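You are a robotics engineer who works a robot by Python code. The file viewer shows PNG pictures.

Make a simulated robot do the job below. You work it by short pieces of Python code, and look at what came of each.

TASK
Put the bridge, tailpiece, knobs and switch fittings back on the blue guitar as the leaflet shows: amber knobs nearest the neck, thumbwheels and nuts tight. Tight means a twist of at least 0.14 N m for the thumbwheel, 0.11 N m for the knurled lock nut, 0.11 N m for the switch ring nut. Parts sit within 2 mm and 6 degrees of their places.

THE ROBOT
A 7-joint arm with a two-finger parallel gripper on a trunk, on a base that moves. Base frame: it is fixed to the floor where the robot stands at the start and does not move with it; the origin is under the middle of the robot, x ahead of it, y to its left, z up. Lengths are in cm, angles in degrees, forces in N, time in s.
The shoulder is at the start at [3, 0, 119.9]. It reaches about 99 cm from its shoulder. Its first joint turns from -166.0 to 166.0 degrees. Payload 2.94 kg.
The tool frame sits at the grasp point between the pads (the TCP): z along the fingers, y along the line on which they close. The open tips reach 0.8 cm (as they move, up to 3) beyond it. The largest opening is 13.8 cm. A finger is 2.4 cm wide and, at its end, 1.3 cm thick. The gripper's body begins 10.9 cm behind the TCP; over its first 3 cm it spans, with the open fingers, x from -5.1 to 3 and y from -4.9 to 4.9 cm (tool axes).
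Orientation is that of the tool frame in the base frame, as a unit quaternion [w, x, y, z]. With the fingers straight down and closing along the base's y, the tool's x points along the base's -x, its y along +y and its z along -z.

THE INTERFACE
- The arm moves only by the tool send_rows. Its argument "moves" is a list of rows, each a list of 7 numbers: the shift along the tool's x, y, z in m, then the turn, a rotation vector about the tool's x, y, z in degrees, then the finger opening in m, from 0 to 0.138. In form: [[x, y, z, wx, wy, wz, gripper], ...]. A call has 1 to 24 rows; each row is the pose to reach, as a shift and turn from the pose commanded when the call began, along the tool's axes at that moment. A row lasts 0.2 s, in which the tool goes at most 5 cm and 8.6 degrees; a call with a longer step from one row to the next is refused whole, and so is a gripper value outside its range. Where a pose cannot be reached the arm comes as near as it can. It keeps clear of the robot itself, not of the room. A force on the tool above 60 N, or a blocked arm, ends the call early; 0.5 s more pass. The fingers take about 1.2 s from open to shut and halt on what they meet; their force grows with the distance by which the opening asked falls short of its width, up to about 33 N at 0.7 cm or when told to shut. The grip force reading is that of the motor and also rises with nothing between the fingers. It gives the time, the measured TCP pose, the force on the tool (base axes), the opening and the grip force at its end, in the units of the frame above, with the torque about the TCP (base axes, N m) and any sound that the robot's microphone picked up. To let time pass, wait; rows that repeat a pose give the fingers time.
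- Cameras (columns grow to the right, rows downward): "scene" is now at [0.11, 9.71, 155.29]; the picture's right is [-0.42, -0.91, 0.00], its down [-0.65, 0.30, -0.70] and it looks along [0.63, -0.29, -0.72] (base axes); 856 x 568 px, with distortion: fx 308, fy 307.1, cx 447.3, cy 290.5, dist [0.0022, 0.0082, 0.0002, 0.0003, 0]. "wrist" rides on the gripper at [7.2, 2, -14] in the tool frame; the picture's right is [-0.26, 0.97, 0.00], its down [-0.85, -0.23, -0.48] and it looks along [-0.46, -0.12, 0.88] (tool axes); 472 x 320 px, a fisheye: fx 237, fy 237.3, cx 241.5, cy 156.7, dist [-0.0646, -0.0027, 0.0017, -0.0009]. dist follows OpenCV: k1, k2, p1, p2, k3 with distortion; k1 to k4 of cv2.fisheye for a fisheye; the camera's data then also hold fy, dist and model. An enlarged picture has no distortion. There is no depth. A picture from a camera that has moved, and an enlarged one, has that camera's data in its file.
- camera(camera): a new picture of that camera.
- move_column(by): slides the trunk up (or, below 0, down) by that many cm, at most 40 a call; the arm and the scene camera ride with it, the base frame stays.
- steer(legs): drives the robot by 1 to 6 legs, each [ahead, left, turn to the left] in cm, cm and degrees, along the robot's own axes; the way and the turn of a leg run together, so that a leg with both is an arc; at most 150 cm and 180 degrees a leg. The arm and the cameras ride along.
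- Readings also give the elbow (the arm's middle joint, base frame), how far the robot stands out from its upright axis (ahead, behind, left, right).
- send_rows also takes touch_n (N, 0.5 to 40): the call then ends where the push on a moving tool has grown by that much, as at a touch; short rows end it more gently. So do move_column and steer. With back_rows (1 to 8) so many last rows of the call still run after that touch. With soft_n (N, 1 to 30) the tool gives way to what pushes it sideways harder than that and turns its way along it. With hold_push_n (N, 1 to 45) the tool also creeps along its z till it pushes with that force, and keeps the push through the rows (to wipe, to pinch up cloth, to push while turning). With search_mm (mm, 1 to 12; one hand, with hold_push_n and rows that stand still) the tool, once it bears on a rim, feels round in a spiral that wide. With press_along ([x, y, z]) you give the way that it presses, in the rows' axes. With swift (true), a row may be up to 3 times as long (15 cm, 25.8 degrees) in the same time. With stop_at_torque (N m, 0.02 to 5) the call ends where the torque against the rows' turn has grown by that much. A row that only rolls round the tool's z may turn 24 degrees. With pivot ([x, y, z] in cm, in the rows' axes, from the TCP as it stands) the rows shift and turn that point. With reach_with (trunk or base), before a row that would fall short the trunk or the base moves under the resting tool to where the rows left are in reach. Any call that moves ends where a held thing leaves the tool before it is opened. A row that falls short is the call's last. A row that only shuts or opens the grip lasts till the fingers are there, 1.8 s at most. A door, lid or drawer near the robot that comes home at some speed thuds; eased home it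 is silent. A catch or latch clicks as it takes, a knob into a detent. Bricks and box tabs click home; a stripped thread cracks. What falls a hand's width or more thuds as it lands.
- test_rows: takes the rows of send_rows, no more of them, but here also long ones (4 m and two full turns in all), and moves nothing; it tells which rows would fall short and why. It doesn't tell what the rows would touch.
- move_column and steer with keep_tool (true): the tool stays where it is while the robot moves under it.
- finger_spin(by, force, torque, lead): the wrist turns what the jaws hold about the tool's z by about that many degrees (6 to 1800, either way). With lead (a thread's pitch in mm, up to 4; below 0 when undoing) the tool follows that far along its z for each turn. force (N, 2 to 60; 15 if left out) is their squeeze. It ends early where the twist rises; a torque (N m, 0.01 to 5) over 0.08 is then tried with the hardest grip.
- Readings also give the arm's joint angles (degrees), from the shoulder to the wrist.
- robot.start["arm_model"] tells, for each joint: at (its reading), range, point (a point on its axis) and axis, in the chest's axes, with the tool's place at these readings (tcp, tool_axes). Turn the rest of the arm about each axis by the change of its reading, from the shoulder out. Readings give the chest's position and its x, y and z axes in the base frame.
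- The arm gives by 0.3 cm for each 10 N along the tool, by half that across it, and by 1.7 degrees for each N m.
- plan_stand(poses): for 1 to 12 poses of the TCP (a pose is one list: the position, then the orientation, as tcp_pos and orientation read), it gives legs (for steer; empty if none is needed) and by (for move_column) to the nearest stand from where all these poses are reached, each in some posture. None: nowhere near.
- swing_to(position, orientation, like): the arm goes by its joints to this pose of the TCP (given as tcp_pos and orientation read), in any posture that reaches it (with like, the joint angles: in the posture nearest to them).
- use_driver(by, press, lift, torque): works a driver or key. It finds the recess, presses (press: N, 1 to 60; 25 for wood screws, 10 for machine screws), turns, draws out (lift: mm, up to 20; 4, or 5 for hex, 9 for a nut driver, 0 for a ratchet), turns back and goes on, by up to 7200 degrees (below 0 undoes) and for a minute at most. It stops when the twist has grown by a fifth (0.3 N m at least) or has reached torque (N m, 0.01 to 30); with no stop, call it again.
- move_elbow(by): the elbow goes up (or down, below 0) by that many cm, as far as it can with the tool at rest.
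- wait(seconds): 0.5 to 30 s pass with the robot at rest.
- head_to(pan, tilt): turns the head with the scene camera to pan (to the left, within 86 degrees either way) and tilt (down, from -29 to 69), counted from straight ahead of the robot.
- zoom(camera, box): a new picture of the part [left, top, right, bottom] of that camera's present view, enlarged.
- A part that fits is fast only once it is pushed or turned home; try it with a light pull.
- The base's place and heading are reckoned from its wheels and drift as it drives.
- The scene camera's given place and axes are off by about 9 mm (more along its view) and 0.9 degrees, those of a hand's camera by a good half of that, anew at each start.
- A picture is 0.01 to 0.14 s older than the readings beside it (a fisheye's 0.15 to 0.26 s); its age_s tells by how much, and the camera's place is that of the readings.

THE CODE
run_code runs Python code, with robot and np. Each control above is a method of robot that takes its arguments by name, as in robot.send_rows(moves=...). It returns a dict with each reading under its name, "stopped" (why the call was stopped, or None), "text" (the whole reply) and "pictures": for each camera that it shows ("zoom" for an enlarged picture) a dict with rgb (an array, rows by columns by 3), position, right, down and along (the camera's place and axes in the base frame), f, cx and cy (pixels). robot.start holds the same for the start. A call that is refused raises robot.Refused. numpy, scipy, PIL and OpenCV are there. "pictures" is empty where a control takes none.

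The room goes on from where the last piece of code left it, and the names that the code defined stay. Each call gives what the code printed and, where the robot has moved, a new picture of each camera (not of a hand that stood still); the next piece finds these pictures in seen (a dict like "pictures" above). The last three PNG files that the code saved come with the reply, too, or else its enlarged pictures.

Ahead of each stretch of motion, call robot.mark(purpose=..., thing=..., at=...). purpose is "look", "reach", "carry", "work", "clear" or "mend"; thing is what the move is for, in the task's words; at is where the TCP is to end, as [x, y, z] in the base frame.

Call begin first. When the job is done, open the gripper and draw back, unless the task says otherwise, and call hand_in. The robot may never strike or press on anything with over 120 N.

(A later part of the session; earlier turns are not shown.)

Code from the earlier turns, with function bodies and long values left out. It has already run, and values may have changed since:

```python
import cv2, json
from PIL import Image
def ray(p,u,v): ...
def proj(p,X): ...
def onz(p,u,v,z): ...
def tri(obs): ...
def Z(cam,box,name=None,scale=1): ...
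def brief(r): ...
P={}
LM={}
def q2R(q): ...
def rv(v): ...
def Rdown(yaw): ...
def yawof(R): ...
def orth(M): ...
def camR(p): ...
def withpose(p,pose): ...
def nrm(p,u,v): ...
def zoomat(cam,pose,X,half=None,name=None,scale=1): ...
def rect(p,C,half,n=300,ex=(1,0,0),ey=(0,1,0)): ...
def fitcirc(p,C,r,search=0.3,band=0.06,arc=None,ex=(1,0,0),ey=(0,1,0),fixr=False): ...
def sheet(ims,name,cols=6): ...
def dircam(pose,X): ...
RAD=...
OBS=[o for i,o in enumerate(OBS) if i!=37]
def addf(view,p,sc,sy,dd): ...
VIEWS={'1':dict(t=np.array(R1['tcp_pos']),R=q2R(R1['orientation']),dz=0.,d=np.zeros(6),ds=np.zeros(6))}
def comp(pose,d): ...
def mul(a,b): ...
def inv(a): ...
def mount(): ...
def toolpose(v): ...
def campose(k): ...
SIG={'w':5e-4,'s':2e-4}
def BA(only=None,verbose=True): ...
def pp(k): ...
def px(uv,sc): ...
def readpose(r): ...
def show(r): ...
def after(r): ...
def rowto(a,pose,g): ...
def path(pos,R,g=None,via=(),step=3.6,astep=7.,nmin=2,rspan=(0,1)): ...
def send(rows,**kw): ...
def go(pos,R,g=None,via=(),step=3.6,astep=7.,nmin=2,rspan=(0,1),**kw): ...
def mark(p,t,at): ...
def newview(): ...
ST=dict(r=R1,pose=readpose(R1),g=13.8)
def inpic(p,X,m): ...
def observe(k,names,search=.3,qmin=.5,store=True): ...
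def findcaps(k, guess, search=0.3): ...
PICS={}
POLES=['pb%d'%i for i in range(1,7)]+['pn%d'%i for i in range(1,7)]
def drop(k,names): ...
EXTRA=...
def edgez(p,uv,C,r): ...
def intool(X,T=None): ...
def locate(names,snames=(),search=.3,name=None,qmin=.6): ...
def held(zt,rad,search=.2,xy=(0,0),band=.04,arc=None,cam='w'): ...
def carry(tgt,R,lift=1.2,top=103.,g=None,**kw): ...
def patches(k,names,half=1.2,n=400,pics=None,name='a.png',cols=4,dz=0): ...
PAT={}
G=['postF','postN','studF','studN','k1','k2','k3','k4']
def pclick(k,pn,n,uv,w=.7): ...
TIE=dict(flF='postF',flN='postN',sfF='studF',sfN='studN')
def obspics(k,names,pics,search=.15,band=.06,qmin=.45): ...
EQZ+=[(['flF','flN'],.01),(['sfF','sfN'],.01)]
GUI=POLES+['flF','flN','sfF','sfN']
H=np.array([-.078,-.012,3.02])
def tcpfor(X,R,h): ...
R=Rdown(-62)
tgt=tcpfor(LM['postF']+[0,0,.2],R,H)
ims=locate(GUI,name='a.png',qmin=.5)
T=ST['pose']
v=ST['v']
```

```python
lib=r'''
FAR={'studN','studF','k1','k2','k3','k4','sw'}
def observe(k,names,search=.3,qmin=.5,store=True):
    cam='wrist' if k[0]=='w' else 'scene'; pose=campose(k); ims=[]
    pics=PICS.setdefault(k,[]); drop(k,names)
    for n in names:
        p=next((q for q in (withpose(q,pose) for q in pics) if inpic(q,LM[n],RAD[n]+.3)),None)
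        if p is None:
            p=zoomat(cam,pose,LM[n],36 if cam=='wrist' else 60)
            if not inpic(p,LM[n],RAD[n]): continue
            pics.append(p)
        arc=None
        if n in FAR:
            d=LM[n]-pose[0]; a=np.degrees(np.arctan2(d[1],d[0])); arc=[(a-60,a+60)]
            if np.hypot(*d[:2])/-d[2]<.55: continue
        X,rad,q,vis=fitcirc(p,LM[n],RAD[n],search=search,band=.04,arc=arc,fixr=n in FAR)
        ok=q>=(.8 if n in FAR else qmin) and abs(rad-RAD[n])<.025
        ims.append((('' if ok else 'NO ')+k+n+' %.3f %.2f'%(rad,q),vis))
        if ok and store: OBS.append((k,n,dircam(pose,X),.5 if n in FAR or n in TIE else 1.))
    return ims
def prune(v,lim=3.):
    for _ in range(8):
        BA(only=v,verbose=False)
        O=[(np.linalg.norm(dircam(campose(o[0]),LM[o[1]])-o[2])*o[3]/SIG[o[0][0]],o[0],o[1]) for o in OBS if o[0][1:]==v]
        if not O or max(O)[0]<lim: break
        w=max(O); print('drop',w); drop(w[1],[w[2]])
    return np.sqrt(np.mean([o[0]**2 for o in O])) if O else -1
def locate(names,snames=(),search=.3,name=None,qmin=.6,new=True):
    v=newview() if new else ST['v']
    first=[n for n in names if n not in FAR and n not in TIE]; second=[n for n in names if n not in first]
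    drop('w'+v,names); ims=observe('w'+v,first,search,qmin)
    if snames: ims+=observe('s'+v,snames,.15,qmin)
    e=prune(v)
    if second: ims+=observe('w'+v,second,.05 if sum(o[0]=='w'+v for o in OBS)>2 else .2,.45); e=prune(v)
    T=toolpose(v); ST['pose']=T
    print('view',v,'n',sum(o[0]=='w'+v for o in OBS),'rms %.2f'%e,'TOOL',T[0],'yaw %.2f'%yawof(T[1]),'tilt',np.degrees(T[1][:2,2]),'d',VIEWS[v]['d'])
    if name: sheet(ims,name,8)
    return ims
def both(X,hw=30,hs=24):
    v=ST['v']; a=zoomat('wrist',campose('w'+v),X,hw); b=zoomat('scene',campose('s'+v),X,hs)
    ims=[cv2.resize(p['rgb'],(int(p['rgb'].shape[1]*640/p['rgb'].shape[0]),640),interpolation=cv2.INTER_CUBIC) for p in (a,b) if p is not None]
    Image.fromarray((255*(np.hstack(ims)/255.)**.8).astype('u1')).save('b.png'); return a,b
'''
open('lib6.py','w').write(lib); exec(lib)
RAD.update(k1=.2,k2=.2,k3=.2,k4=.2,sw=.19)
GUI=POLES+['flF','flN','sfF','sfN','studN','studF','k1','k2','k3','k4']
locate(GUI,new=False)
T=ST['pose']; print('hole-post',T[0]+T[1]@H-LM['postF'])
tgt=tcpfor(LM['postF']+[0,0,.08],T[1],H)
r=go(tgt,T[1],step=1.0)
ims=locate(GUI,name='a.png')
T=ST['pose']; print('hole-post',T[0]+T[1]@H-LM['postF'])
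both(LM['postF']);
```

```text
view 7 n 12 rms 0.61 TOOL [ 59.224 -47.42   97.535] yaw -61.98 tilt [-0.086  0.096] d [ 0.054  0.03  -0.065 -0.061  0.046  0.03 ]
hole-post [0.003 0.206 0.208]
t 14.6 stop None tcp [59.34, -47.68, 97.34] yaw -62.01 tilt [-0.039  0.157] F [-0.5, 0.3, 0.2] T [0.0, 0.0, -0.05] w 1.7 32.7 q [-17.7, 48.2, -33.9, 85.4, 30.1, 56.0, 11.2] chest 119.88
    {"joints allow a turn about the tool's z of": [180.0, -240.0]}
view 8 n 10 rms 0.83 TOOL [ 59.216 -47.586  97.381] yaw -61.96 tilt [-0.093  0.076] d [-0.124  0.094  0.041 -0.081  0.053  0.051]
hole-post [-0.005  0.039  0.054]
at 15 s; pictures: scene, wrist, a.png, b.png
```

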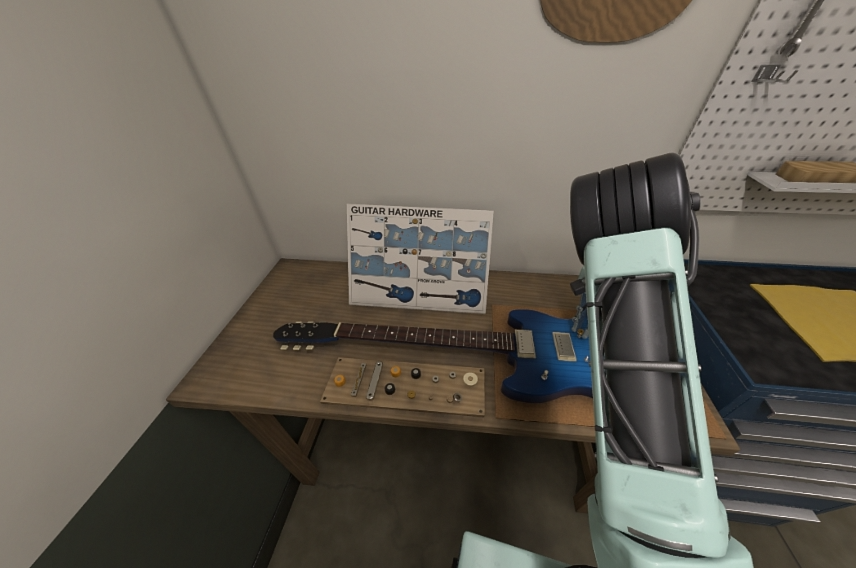

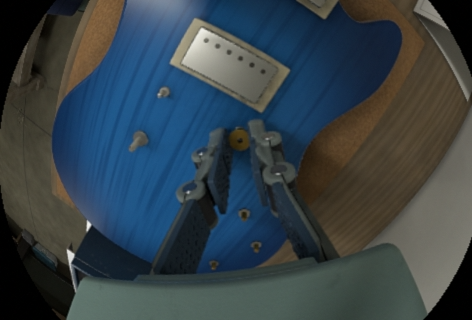

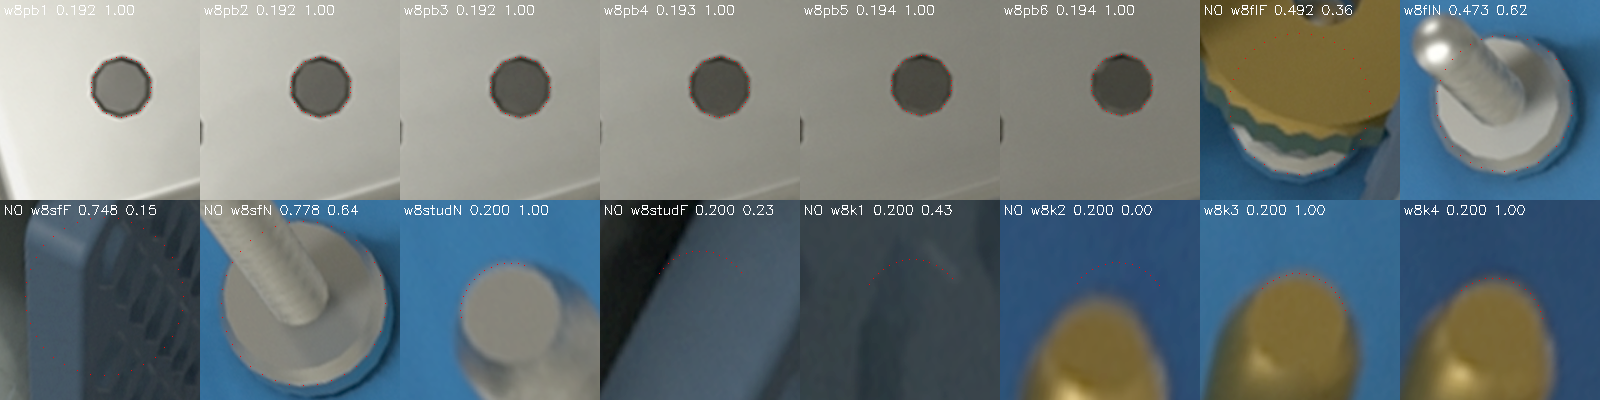

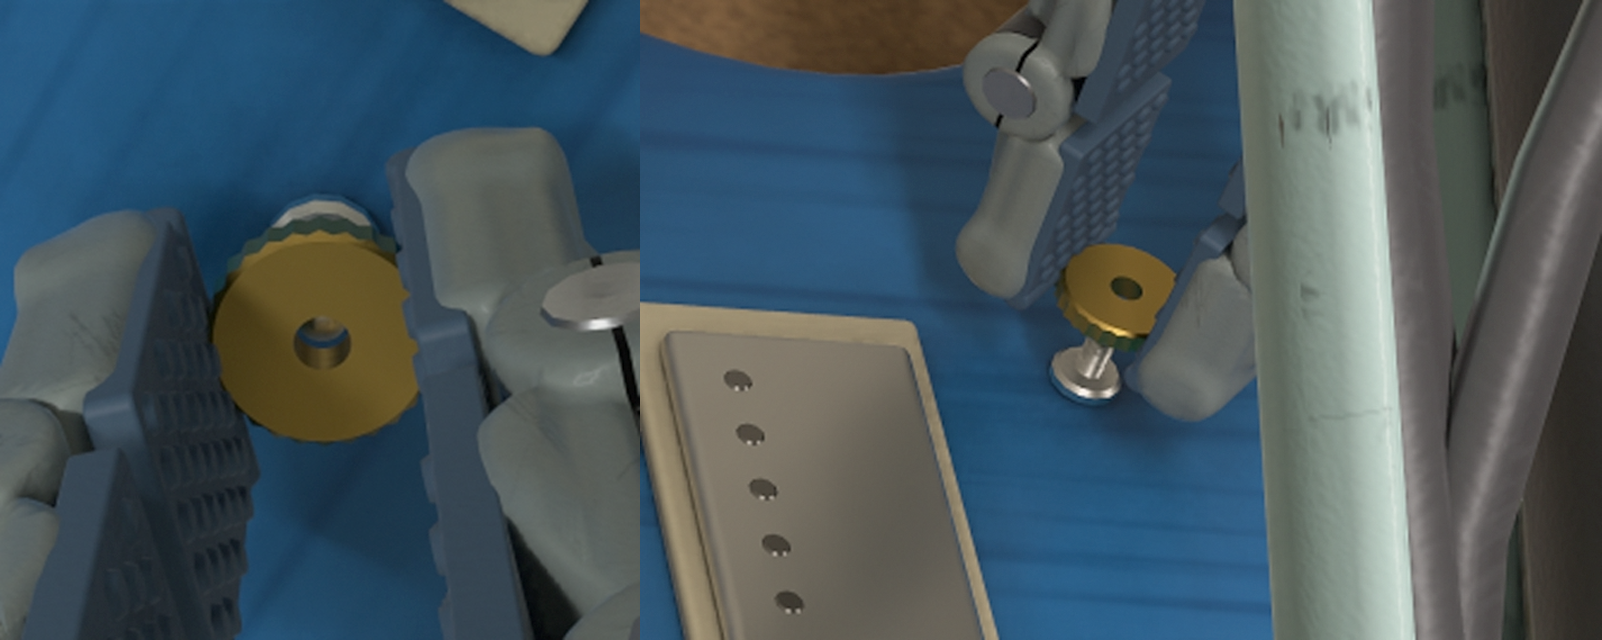

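```python
T=ST['pose']
tgt=tcpfor(LM['postF']+[0,0,-1.25],T[1],H)
mark('carry','thumbwheel',tgt)
def lower(tgt,dz=.1,**kw):
    T=ST['pose']; d=np.array(tgt)-T[0]; n=max(2,int(np.ceil(abs(d[2])/dz)))
    return send([rowto(T,(T[0]+d*[min(1,i/1.5),min(1,i/1.5),i/n],T[1]),ST['g']) for i in range(1,n+1)],**kw)
r=lower(tgt,touch_n=3)
ims=locate(GUI)
T=ST['pose']; print('hole-post',T[0]+T[1]@H-LM['postF'])
held(2.62,.218); held(2.62,.218,cam='s')
both(LM['postF']);
```

```text
t 17.5 stop stopped in row 12: the force on the tool changed by as much as was asked; the commanded pose now lies on the row's line, as far along as the tool got tcp [59.29, -47.7, 96.49] yaw -62.01 tilt [-0.196  0.118] F [-2.2, 1.4, 0.0] T [0.01, 0.11, -0.01] w 1.7 32.5 q [-17.4, 49.0, -33.4, 85.2, 30.3, 55.4, 11.2] chest 119.88
    {"joints allow a turn about the tool's z of": [180.0, -240.0], 'stopped in row 12': "the force on the tool changed by as much as was asked; the commanded pose now lies on the row's line, as far along as the tool got"}
view 9 n 9 rms 0.89 TOOL [ 59.28  -47.637  96.589] yaw -61.95 tilt [-0.224  0.015] d [-0.01   0.063  0.099 -0.103  0.027  0.057]
hole-post [ 0.052 -0.015 -0.738]
held [-0.137 -0.081  2.62 ] world [ 59.263 -47.795  93.969] r 0.207 q 0.83
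held [-0.055 -0.046  2.62 ] world [ 59.255 -47.707  93.969] r 0.188 q 0.71
at 17 s; pictures: scene, wrist, b.png
```

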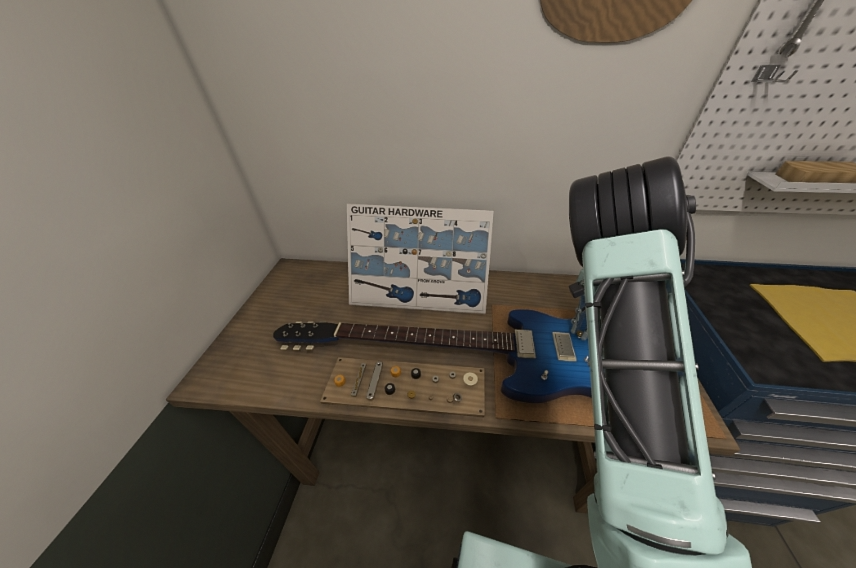

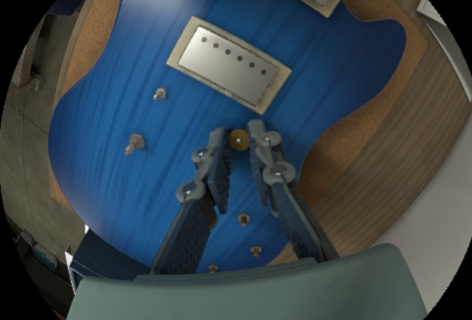

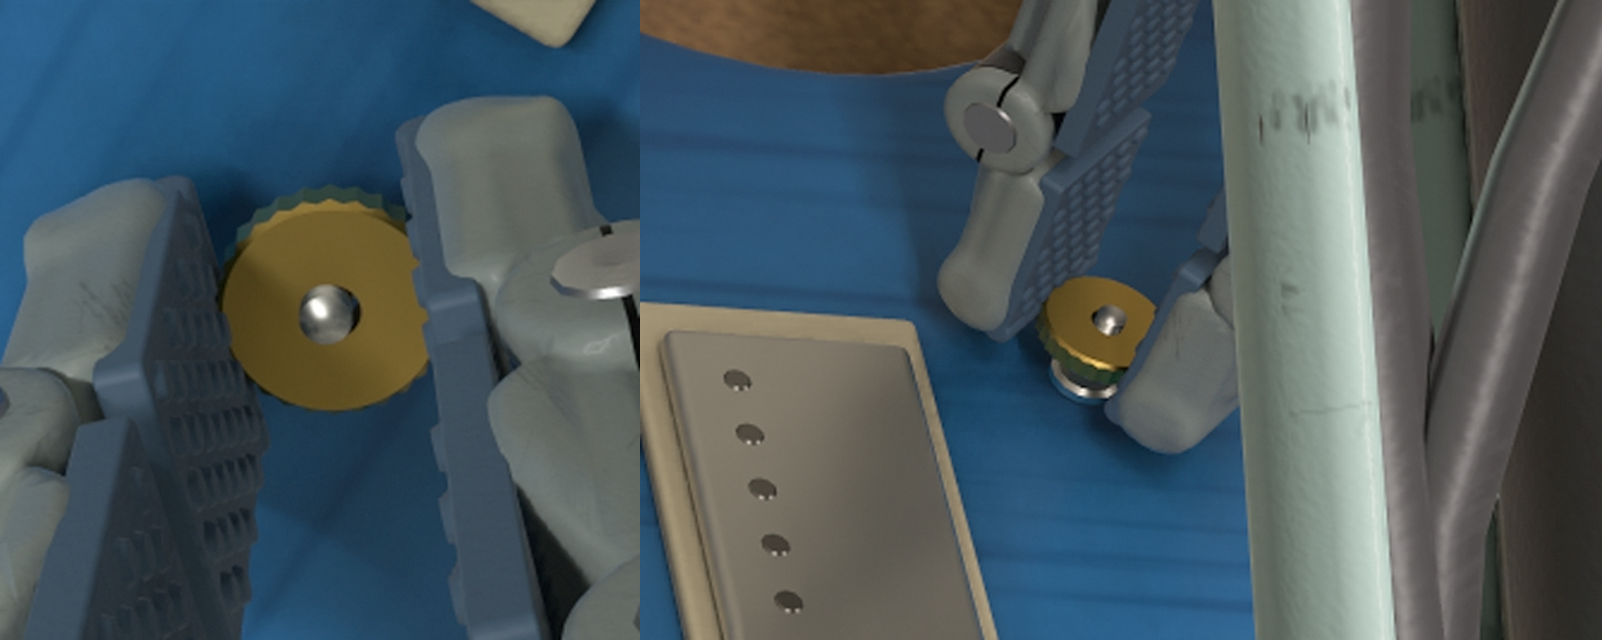

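```python
def onaxis(X0,rad,z0,cams='ws',band=.04,search=.15,arc=None):
    # height of a level circle known to be centred on the upright axis through X0
    v=ST['v']; out=[]; ims=[]
    for c in cams:
        pose=campose(c+v); C=np.r_[X0[:2],z0]
        p=zoomat('wrist' if c=='w' else 'scene',pose,C,36 if c=='w' else 50)
        if p is None: continue
        d=C-pose[0]; a=np.degrees(np.arctan2(d[1],d[0]))
        X,r_,q,vis=fitcirc(p,C,rad,search=search,band=band,arc=[(a+i,a+j) for i,j in arc] if arc else None); ims.append((c,vis))
        d=X-pose[0]; h=d[:2]/np.linalg.norm(d[:2]); t=((C-pose[0])[:2]@h)/np.linalg.norm(d[:2]); Y=pose[0]+t*d
        print(c,'z %.3f'%Y[2],'side',Y[:2]-C[:2],'r %.3f q %.2f'%(r_,q)); out.append(Y[2])
    sheet(ims,'a.png'); return out
onaxis(LM['postF'],.85,94.0)
mark('work','thumbwheel',ST['pose'][0])
r=after(robot.finger_spin(by=360,force=15,lead=0.7)); print(r['text'])
ims=locate(GUI,POLES[:6])
onaxis(LM['postF'],.85,93.9)
both(LM['postF']);
```

```text
w z 94.042 side [0.047 0.01 ] r 0.853 q 0.60
s z 94.027 side [0.038 0.036] r 0.840 q 0.50
t 37.4 stop None tcp [59.12, -47.64, 96.23] yaw -62.67 tilt [-0.451  0.141] F [0.4, -0.3, -0.5] T [-0.03, 0.01, -0.01] w 2.63 0.1 q [-9.0, 46.2, -20.2, 85.2, 18.3, 52.4, 19.7] chest 119.88
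    {'mean force': [-0.34, -0.29, 0.0], 'fingers rolled': 360.0, 'strokes': 4}
time_s: 37.4
tcp_pos: [59.12, -47.64, 96.23]
orientation: [-0.004, 0.52, 0.854, -0.001]
wrist_force: [0.4, -0.3, -0.5]
mean force: [-0.34, -0.29, 0.0]
ft_torque: [-0.03, 0.01, -0.01]
grip_width: 2.63
grip_force: 0.1
joint angles: [-9.0, 46.2, -20.2, 85.2, 18.3, 52.4, 19.7]
elbow: [37.29, -28.24, 142.6]
trunk travel left (down, up): [-41.9, 3.4]
robot x, y, heading: [7.88, -17.46, -26.7]
stands out: [64.8, 28.3, 28.3, 28.3]
chest position: [7.92, -17.59, 119.88]
chest axes: [[0.8967, -0.4426, 0.0], [0.4426, 0.8967, 0.0], [0.0, 0.0, 1.0]]
head pan, tilt: [15.0, 42.0]
fingers rolled: 360.0
strokes: 4
view 10 n 10 rms 0.58 TOOL [ 59.247 -47.634  96.331] yaw -62.70 tilt [-0.447  0.046] d [ 0.127  0.006  0.101 -0.095 -0.004 -0.028]
w z 93.633 side [-0.001 -0.   ] r 0.842 q 0.75
s z 93.629 side [-0.005 -0.004] r 0.853 q 0.76
at 37 s; pictures: scene, wrist, a.png, b.png
```

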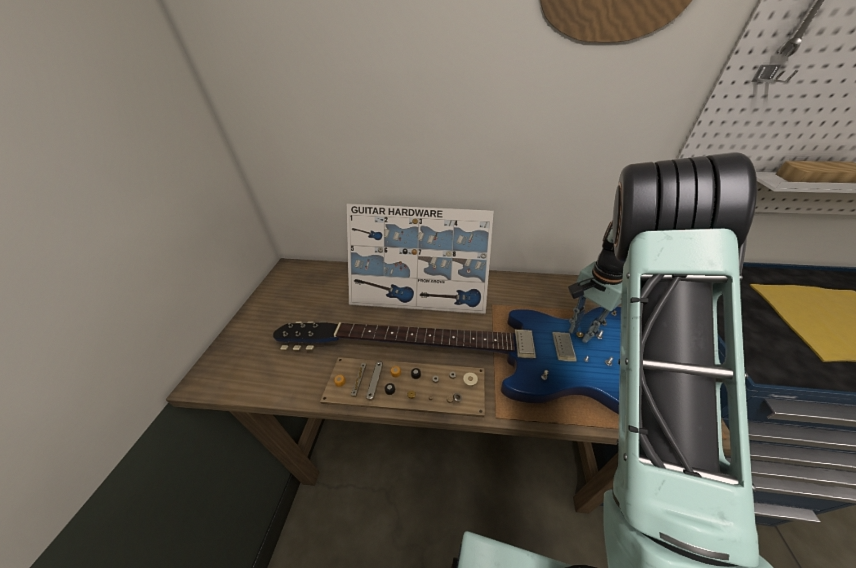

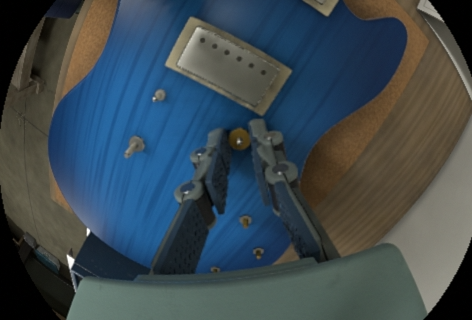

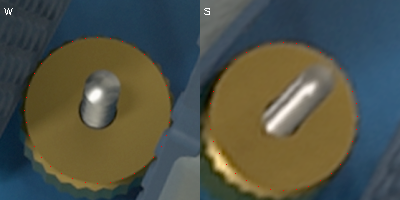

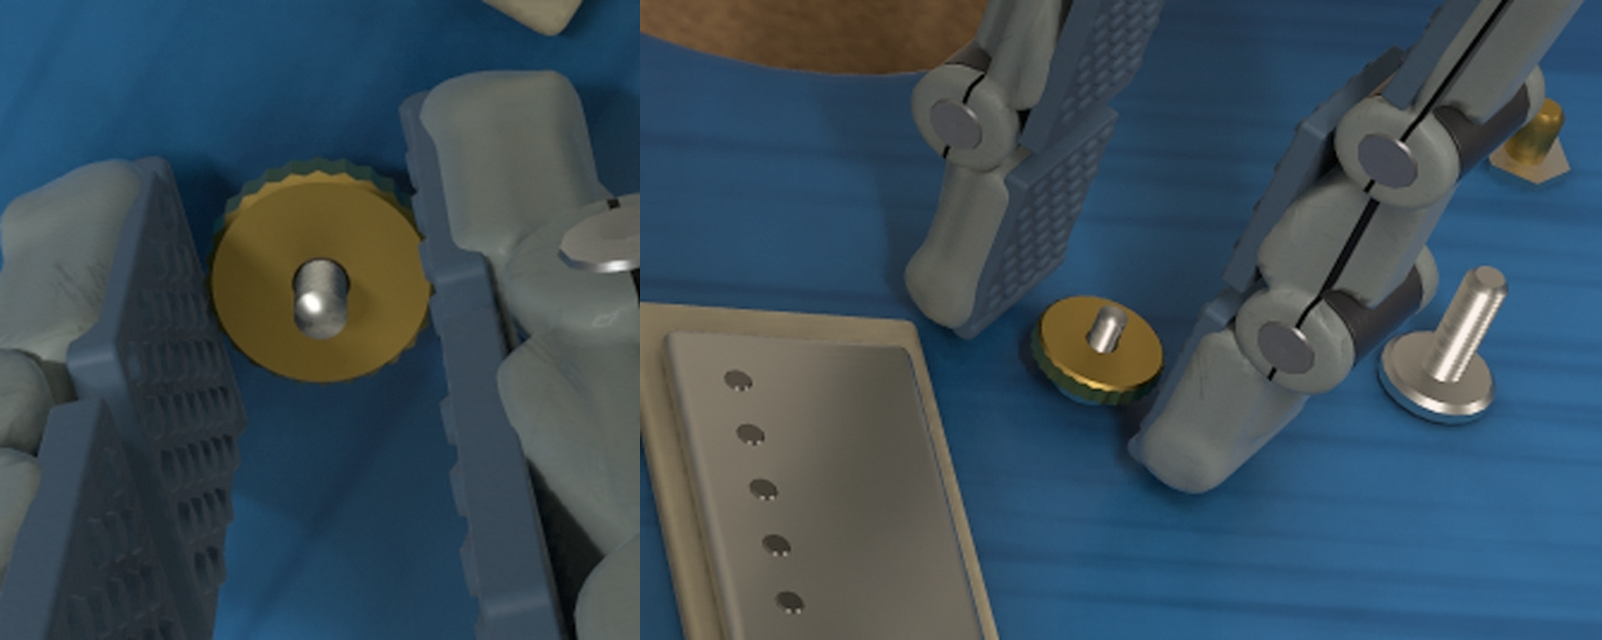

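```python
T=ST['pose']; R=Rdown(-62.5)
tgt=tcpfor(np.r_[LM['postF'][:2],93.63],R,[0,-.012,2.56])
mark('work','thumbwheel',tgt)
r=go(tgt,R,g=2.63,nmin=1) if ST.update(g=2.63) is None else None
ims=locate(GUI); print(intool(np.r_[LM['postF'][:2],93.63]))
r=after(robot.finger_spin(by=720,force=15,lead=0.7,torque=0.19))
ims=locate(GUI,POLES[:6])
z=onaxis(LM['postF'],.85,93.5); print(intool(np.r_[LM['postF'][:2],z[1]]))
both(LM['postF']);
```

```text
t 38.2 stop None tcp [59.26, -47.68, 96.17] yaw -62.67 tilt [-0.038  0.157] F [0.1, 0.3, -0.5] T [0.0, -0.03, 0.02] w 2.63 0.0 q [-8.9, 46.0, -20.0, 85.8, 18.5, 51.6, 19.3] chest 119.88
    {"joints allow a turn about the tool's z of": [180.0, -240.0]}
view 11 n 11 rms 0.45 TOOL [ 59.212 -47.751  96.236] yaw -62.61 tilt [-0.148  0.164] d [-0.048 -0.071  0.066  0.007  0.109  0.065]
[0.025 0.055 2.606]
t 72.0 stop None tcp [59.31, -47.71, 96.16] yaw -63.34 tilt [-0.668  0.008] F [0.3, -0.6, 0.7] T [0.01, 0.01, -0.01] w 2.67 0.1 q [-3.0, 45.1, -10.7, 85.1, 9.3, 51.2, 26.6] chest 119.88
    {'mean force': [0.12, 0.11, -0.02], 'fingers rolled': 720.0, 'strokes': 6}
view 12 n 10 rms 0.45 TOOL [ 59.276 -47.668  96.207] yaw -63.39 tilt [-0.612 -0.083] d [-0.034  0.042  0.047 -0.092 -0.056 -0.047]
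w z 93.492 side [-0.005 -0.001] r 0.853 q 0.69
s z 93.507 side [-0.005 -0.004] r 0.857 q 0.74
[-0.019 -0.015  2.7  ]
at 72 s; pictures: scene, wrist, a.png, b.png
```

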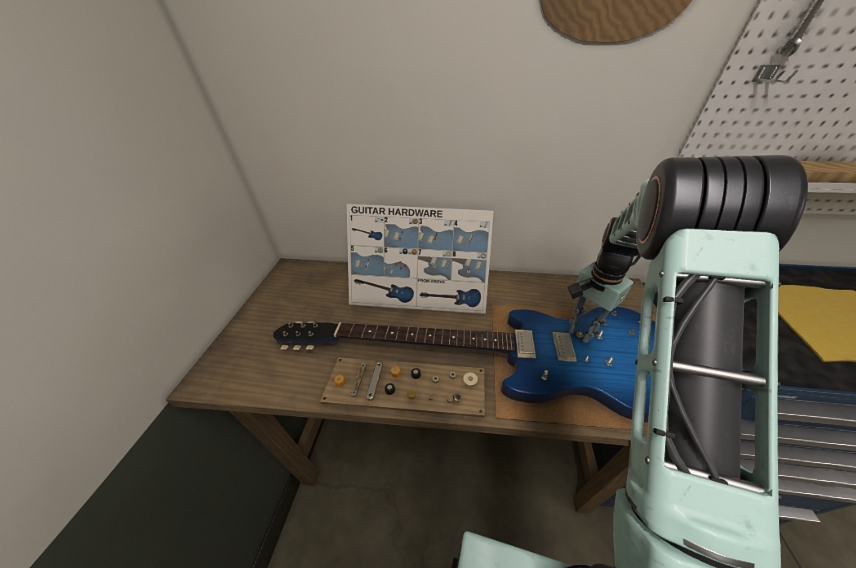

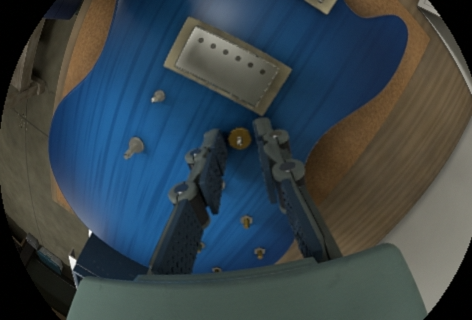

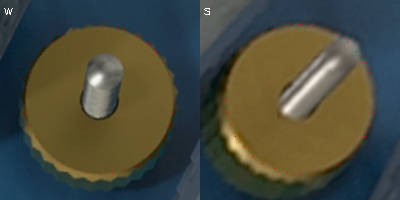

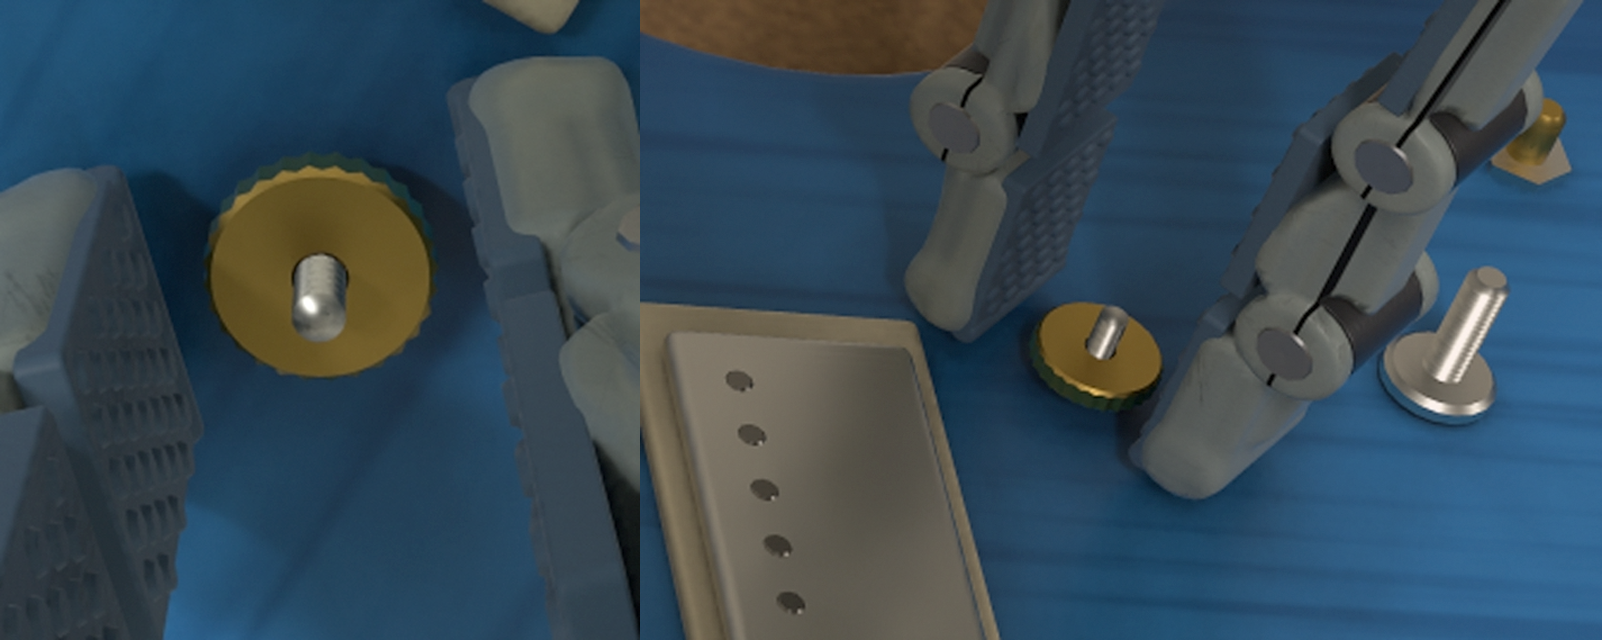

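```python
BA()
print(LM['postF'],LM['flF'],LM['pb6'])
F=LM['postF']-LM['postN'];F[2]=0;F/=np.linalg.norm(F);L=np.array([-F[1],F[0],0]); GY=np.degrees(np.arctan2(F[1],F[0])); print(GY)
C=np.r_[LM['postF'][:2],93.05]+L*2.2+F*0
ims=[]
for k,p in (('w6',P['w6_p']),('w12',zoomat('wrist',campose('w12'),C,40)),('s12',zoomat('scene',campose('s12'),C,30))):
    im=rect(withpose(p,campose(k)),C,1.25,500,ex=L,ey=F); im=(255*(im/255.)**.7).astype('u1'); ims.append((k,im))
    d=C-campose(k)[0]; print(k,'per cm of height: L %.2f F %.2f'%(d@L/-d[2],d@F/-d[2]))
sheet(ims,'a.png')
```

```text
chi2 93.3 dof 569  med err 0.0046 cm
worst [('s1', 'scrFL', np.float64(0.035), np.float64(2.0)), ('s1', 'tip', np.float64(0.116), np.float64(1.5)), ('w12', 'flN', np.float64(0.03), np.float64(1.5)), ('w2', 'tpN', np.float64(0.016), np.float64(1.3)), ('w10', 'flN', np.float64(0.025), np.float64(1.3)), ('w1', 'capM', np.float64(0.018), np.float64(1.3))]
mount [ 0.213 -0.015 -0.31   0.113 -0.068 -1.058] [0.042 0.018 0.108 0.054 0.076 0.055]
scene [ 0.562  0.898  0.271 -0.334  0.827 -0.616] [0.119 0.094 0.141 0.06  0.086 0.068]
7 [ 0.052  0.001 -0.095 -0.008  0.02   0.024] [0. 0. 0. 0. 0. 0.]
8 [-0.126  0.066  0.011 -0.039  0.041  0.044] [0. 0. 0. 0. 0. 0.]
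9 [-0.012  0.035  0.071 -0.059  0.008  0.045] [0. 0. 0. 0. 0. 0.]
10 [ 0.126 -0.023  0.074 -0.033 -0.018 -0.039] [-0.001 -0.    -0.003  0.     0.002 -0.001]
11 [-0.05  -0.1    0.036  0.074  0.077  0.053] [0. 0. 0. 0. 0. 0.]
12 [-0.035  0.013  0.021 -0.027 -0.073 -0.06 ] [ 0.002  0.004 -0.004  0.005 -0.001  0.005]
[ 59.243 -47.724  94.266] [ 59.243 -47.727  92.843] [ 59.671 -42.103  93.541]
-16.771274876522725
w6 per cm of height: L -0.21 F 0.20
w12 per cm of height: L -0.27 F 0.20
s12 per cm of height: L -0.45 F 0.86
at 72 s; pictures: a.png
```

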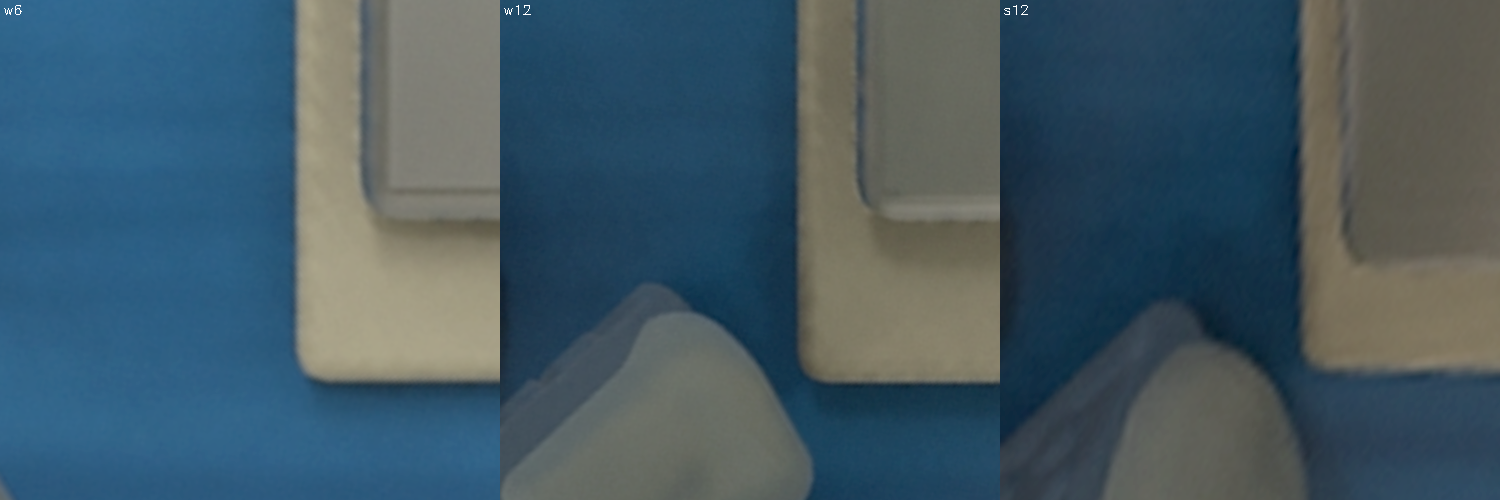

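```python
ST['pose']=toolpose(ST['v']); ST['g']=2.67; R=Rdown(-63.4)
tgt=tcpfor(np.r_[LM['postF'][:2],93.46],R,[0,-.012,2.58])
mark('work','thumbwheel',tgt)
r=go(tgt,R,nmin=1)
ims=locate(GUI); print(intool(np.r_[LM['postF'][:2],93.46]))
r=after(robot.finger_spin(by=1200,force=15,lead=0.7,torque=0.19)); print(r['text'][-400:])
ims=locate(GUI,POLES[:6])
z=onaxis(LM['postF'],.85,93.3); print(intool(np.r_[LM['postF'][:2],z[1]]))
both(LM['postF']);
```

```text
t 72.5 stop None tcp [59.27, -47.7, 96.03] yaw -63.34 tilt [-0.218 -0.135] F [0.0, -0.2, 0.4] T [-0.01, 0.02, 0.0] w 2.67 0.1 q [-2.8, 44.9, -10.6, 85.8, 9.4, 50.3, 26.4] chest 119.88
    {"joints allow a turn about the tool's z of": [170.0, -240.0]}
view 13 n 12 rms 0.70 TOOL [ 59.263 -47.695  96.187] yaw -63.35 tilt [-0.284 -0.093] d [-0.007  0.005  0.157  0.042  0.066 -0.007]
[-0.019 -0.017  2.728]
t 116.2 stop the grip shut on nothing tcp [59.84, -48.24, 96.43] yaw 146.90 tilt [-0.098 -0.329] F [0.3, 0.6, -0.5] T [0.01, -0.03, 0.03] w 0.02 25.0 q [-21.7, 52.7, -41.5, 84.0, 38.1, 57.8, 157.7] chest 119.88
    {'mean force': [0.05, 0.14, -0.05], 'fingers rolled': 510.0, 'strokes': 4}
.7, -41.5, 84.0, 38.1, 57.8, 157.7]
elbow: [40.69, -23.73, 139.6]
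trunk travel left (down, up): [-41.9, 3.4]
robot x, y, heading: [7.88, -17.46, -26.7]
stands out: [69.5, 28.3, 28.3, 28.3]
chest position: [7.91, -17.59, 119.88]
chest axes: [[0.8967, -0.4426, 0.0], [0.4426, 0.8967, 0.0], [0.0, 0.0, 1.0]]
head pan, tilt: [15.0, 42.0]
fingers rolled: 510.0
strokes: 4
stopped: the grip shut on nothing
drop (np.float64(7.92431480839334), 'w14', 'pn1')
drop (np.float64(6.339512211158669), 'w14', 'pn2')
drop (np.float64(4.131411910017097), 'w14', 'pn3')
view 14 n 2 rms 2.14 TOOL [ 59.879 -48.262  96.405] yaw 146.89 tilt [-0.082 -0.352] d [ 0.039 -0.022 -0.025 -0.022 -0.016 -0.01 ]
w z 93.358 side [0.108 0.098] r 0.847 q 0.15
s z 93.167 side [0.024 0.023] r 0.851 q 0.10
[-0.834 -0.121  3.236]
at 116 s; pictures: scene, wrist, a.png, b.png
```

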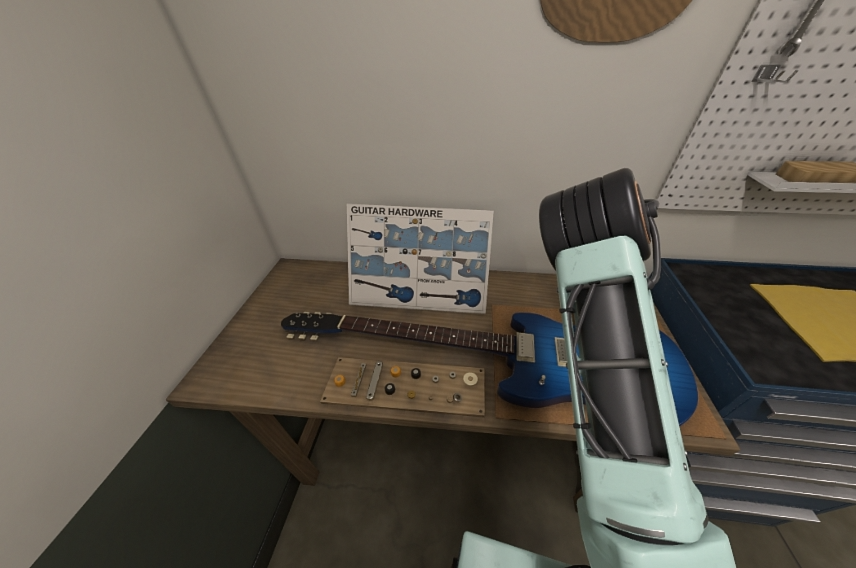

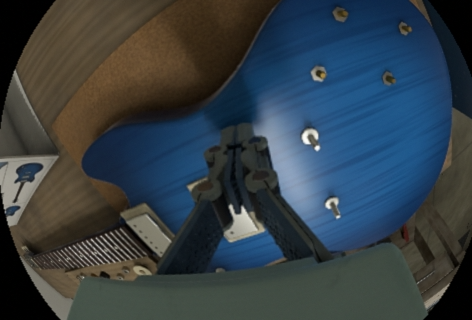

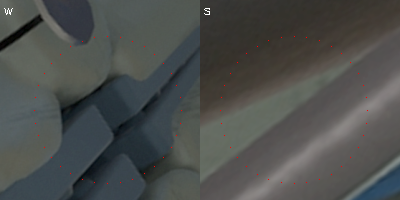

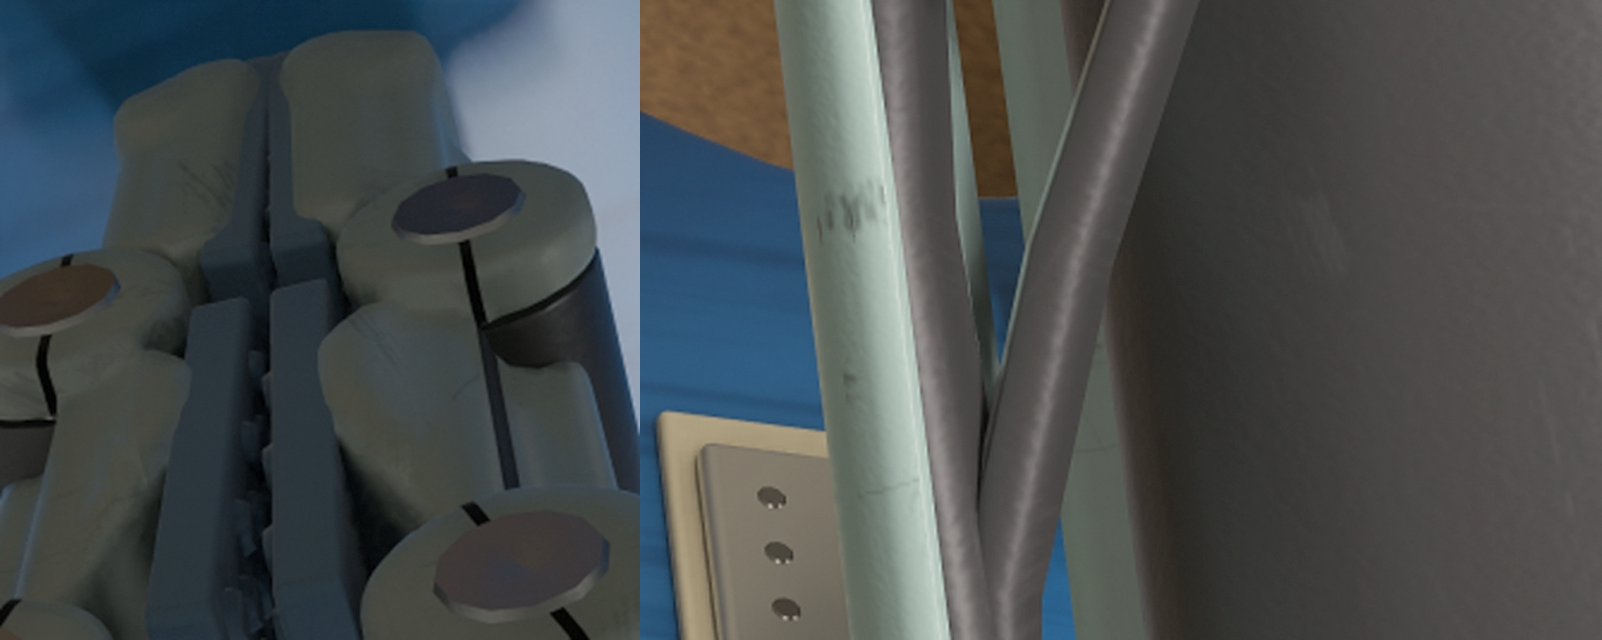

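```python
drop('w14',list(LM)); drop('s14',list(LM))
import copy
LM0=copy.deepcopy(LM); OBS0=list(OBS)
P['w14_a']=Z('wrist',[290,0,430,140],'a.png',2)
P['w14_b']=Z('wrist',[110,110,360,270],'b.png',2.5)
P['s14_a']=Z('scene',[490,305,600,400],'c.png',1.5)
print(r['text'])
```

```text
time_s: 116.2
tcp_pos: [59.84, -48.24, 96.43]
orientation: [0.003, 0.959, -0.285, 0.0]
wrist_force: [0.3, 0.6, -0.5]
mean force: [0.05, 0.14, -0.05]
ft_torque: [0.01, -0.03, 0.03]
grip_width: 0.02
grip_force: 25.0
joint angles: [-21.7, 52.7, -41.5, 84.0, 38.1, 57.8, 157.7]
elbow: [40.69, -23.73, 139.6]
trunk travel left (down, up): [-41.9, 3.4]
robot x, y, heading: [7.88, -17.46, -26.7]
stands out: [69.5, 28.3, 28.3, 28.3]
chest position: [7.91, -17.59, 119.88]
chest axes: [[0.8967, -0.4426, 0.0], [0.4426, 0.8967, 0.0], [0.0, 0.0, 1.0]]
head pan, tilt: [15.0, 42.0]
fingers rolled: 510.0
strokes: 4
stopped: the grip shut on nothing
at 116 s; pictures: a.png, b.png, c.png
```

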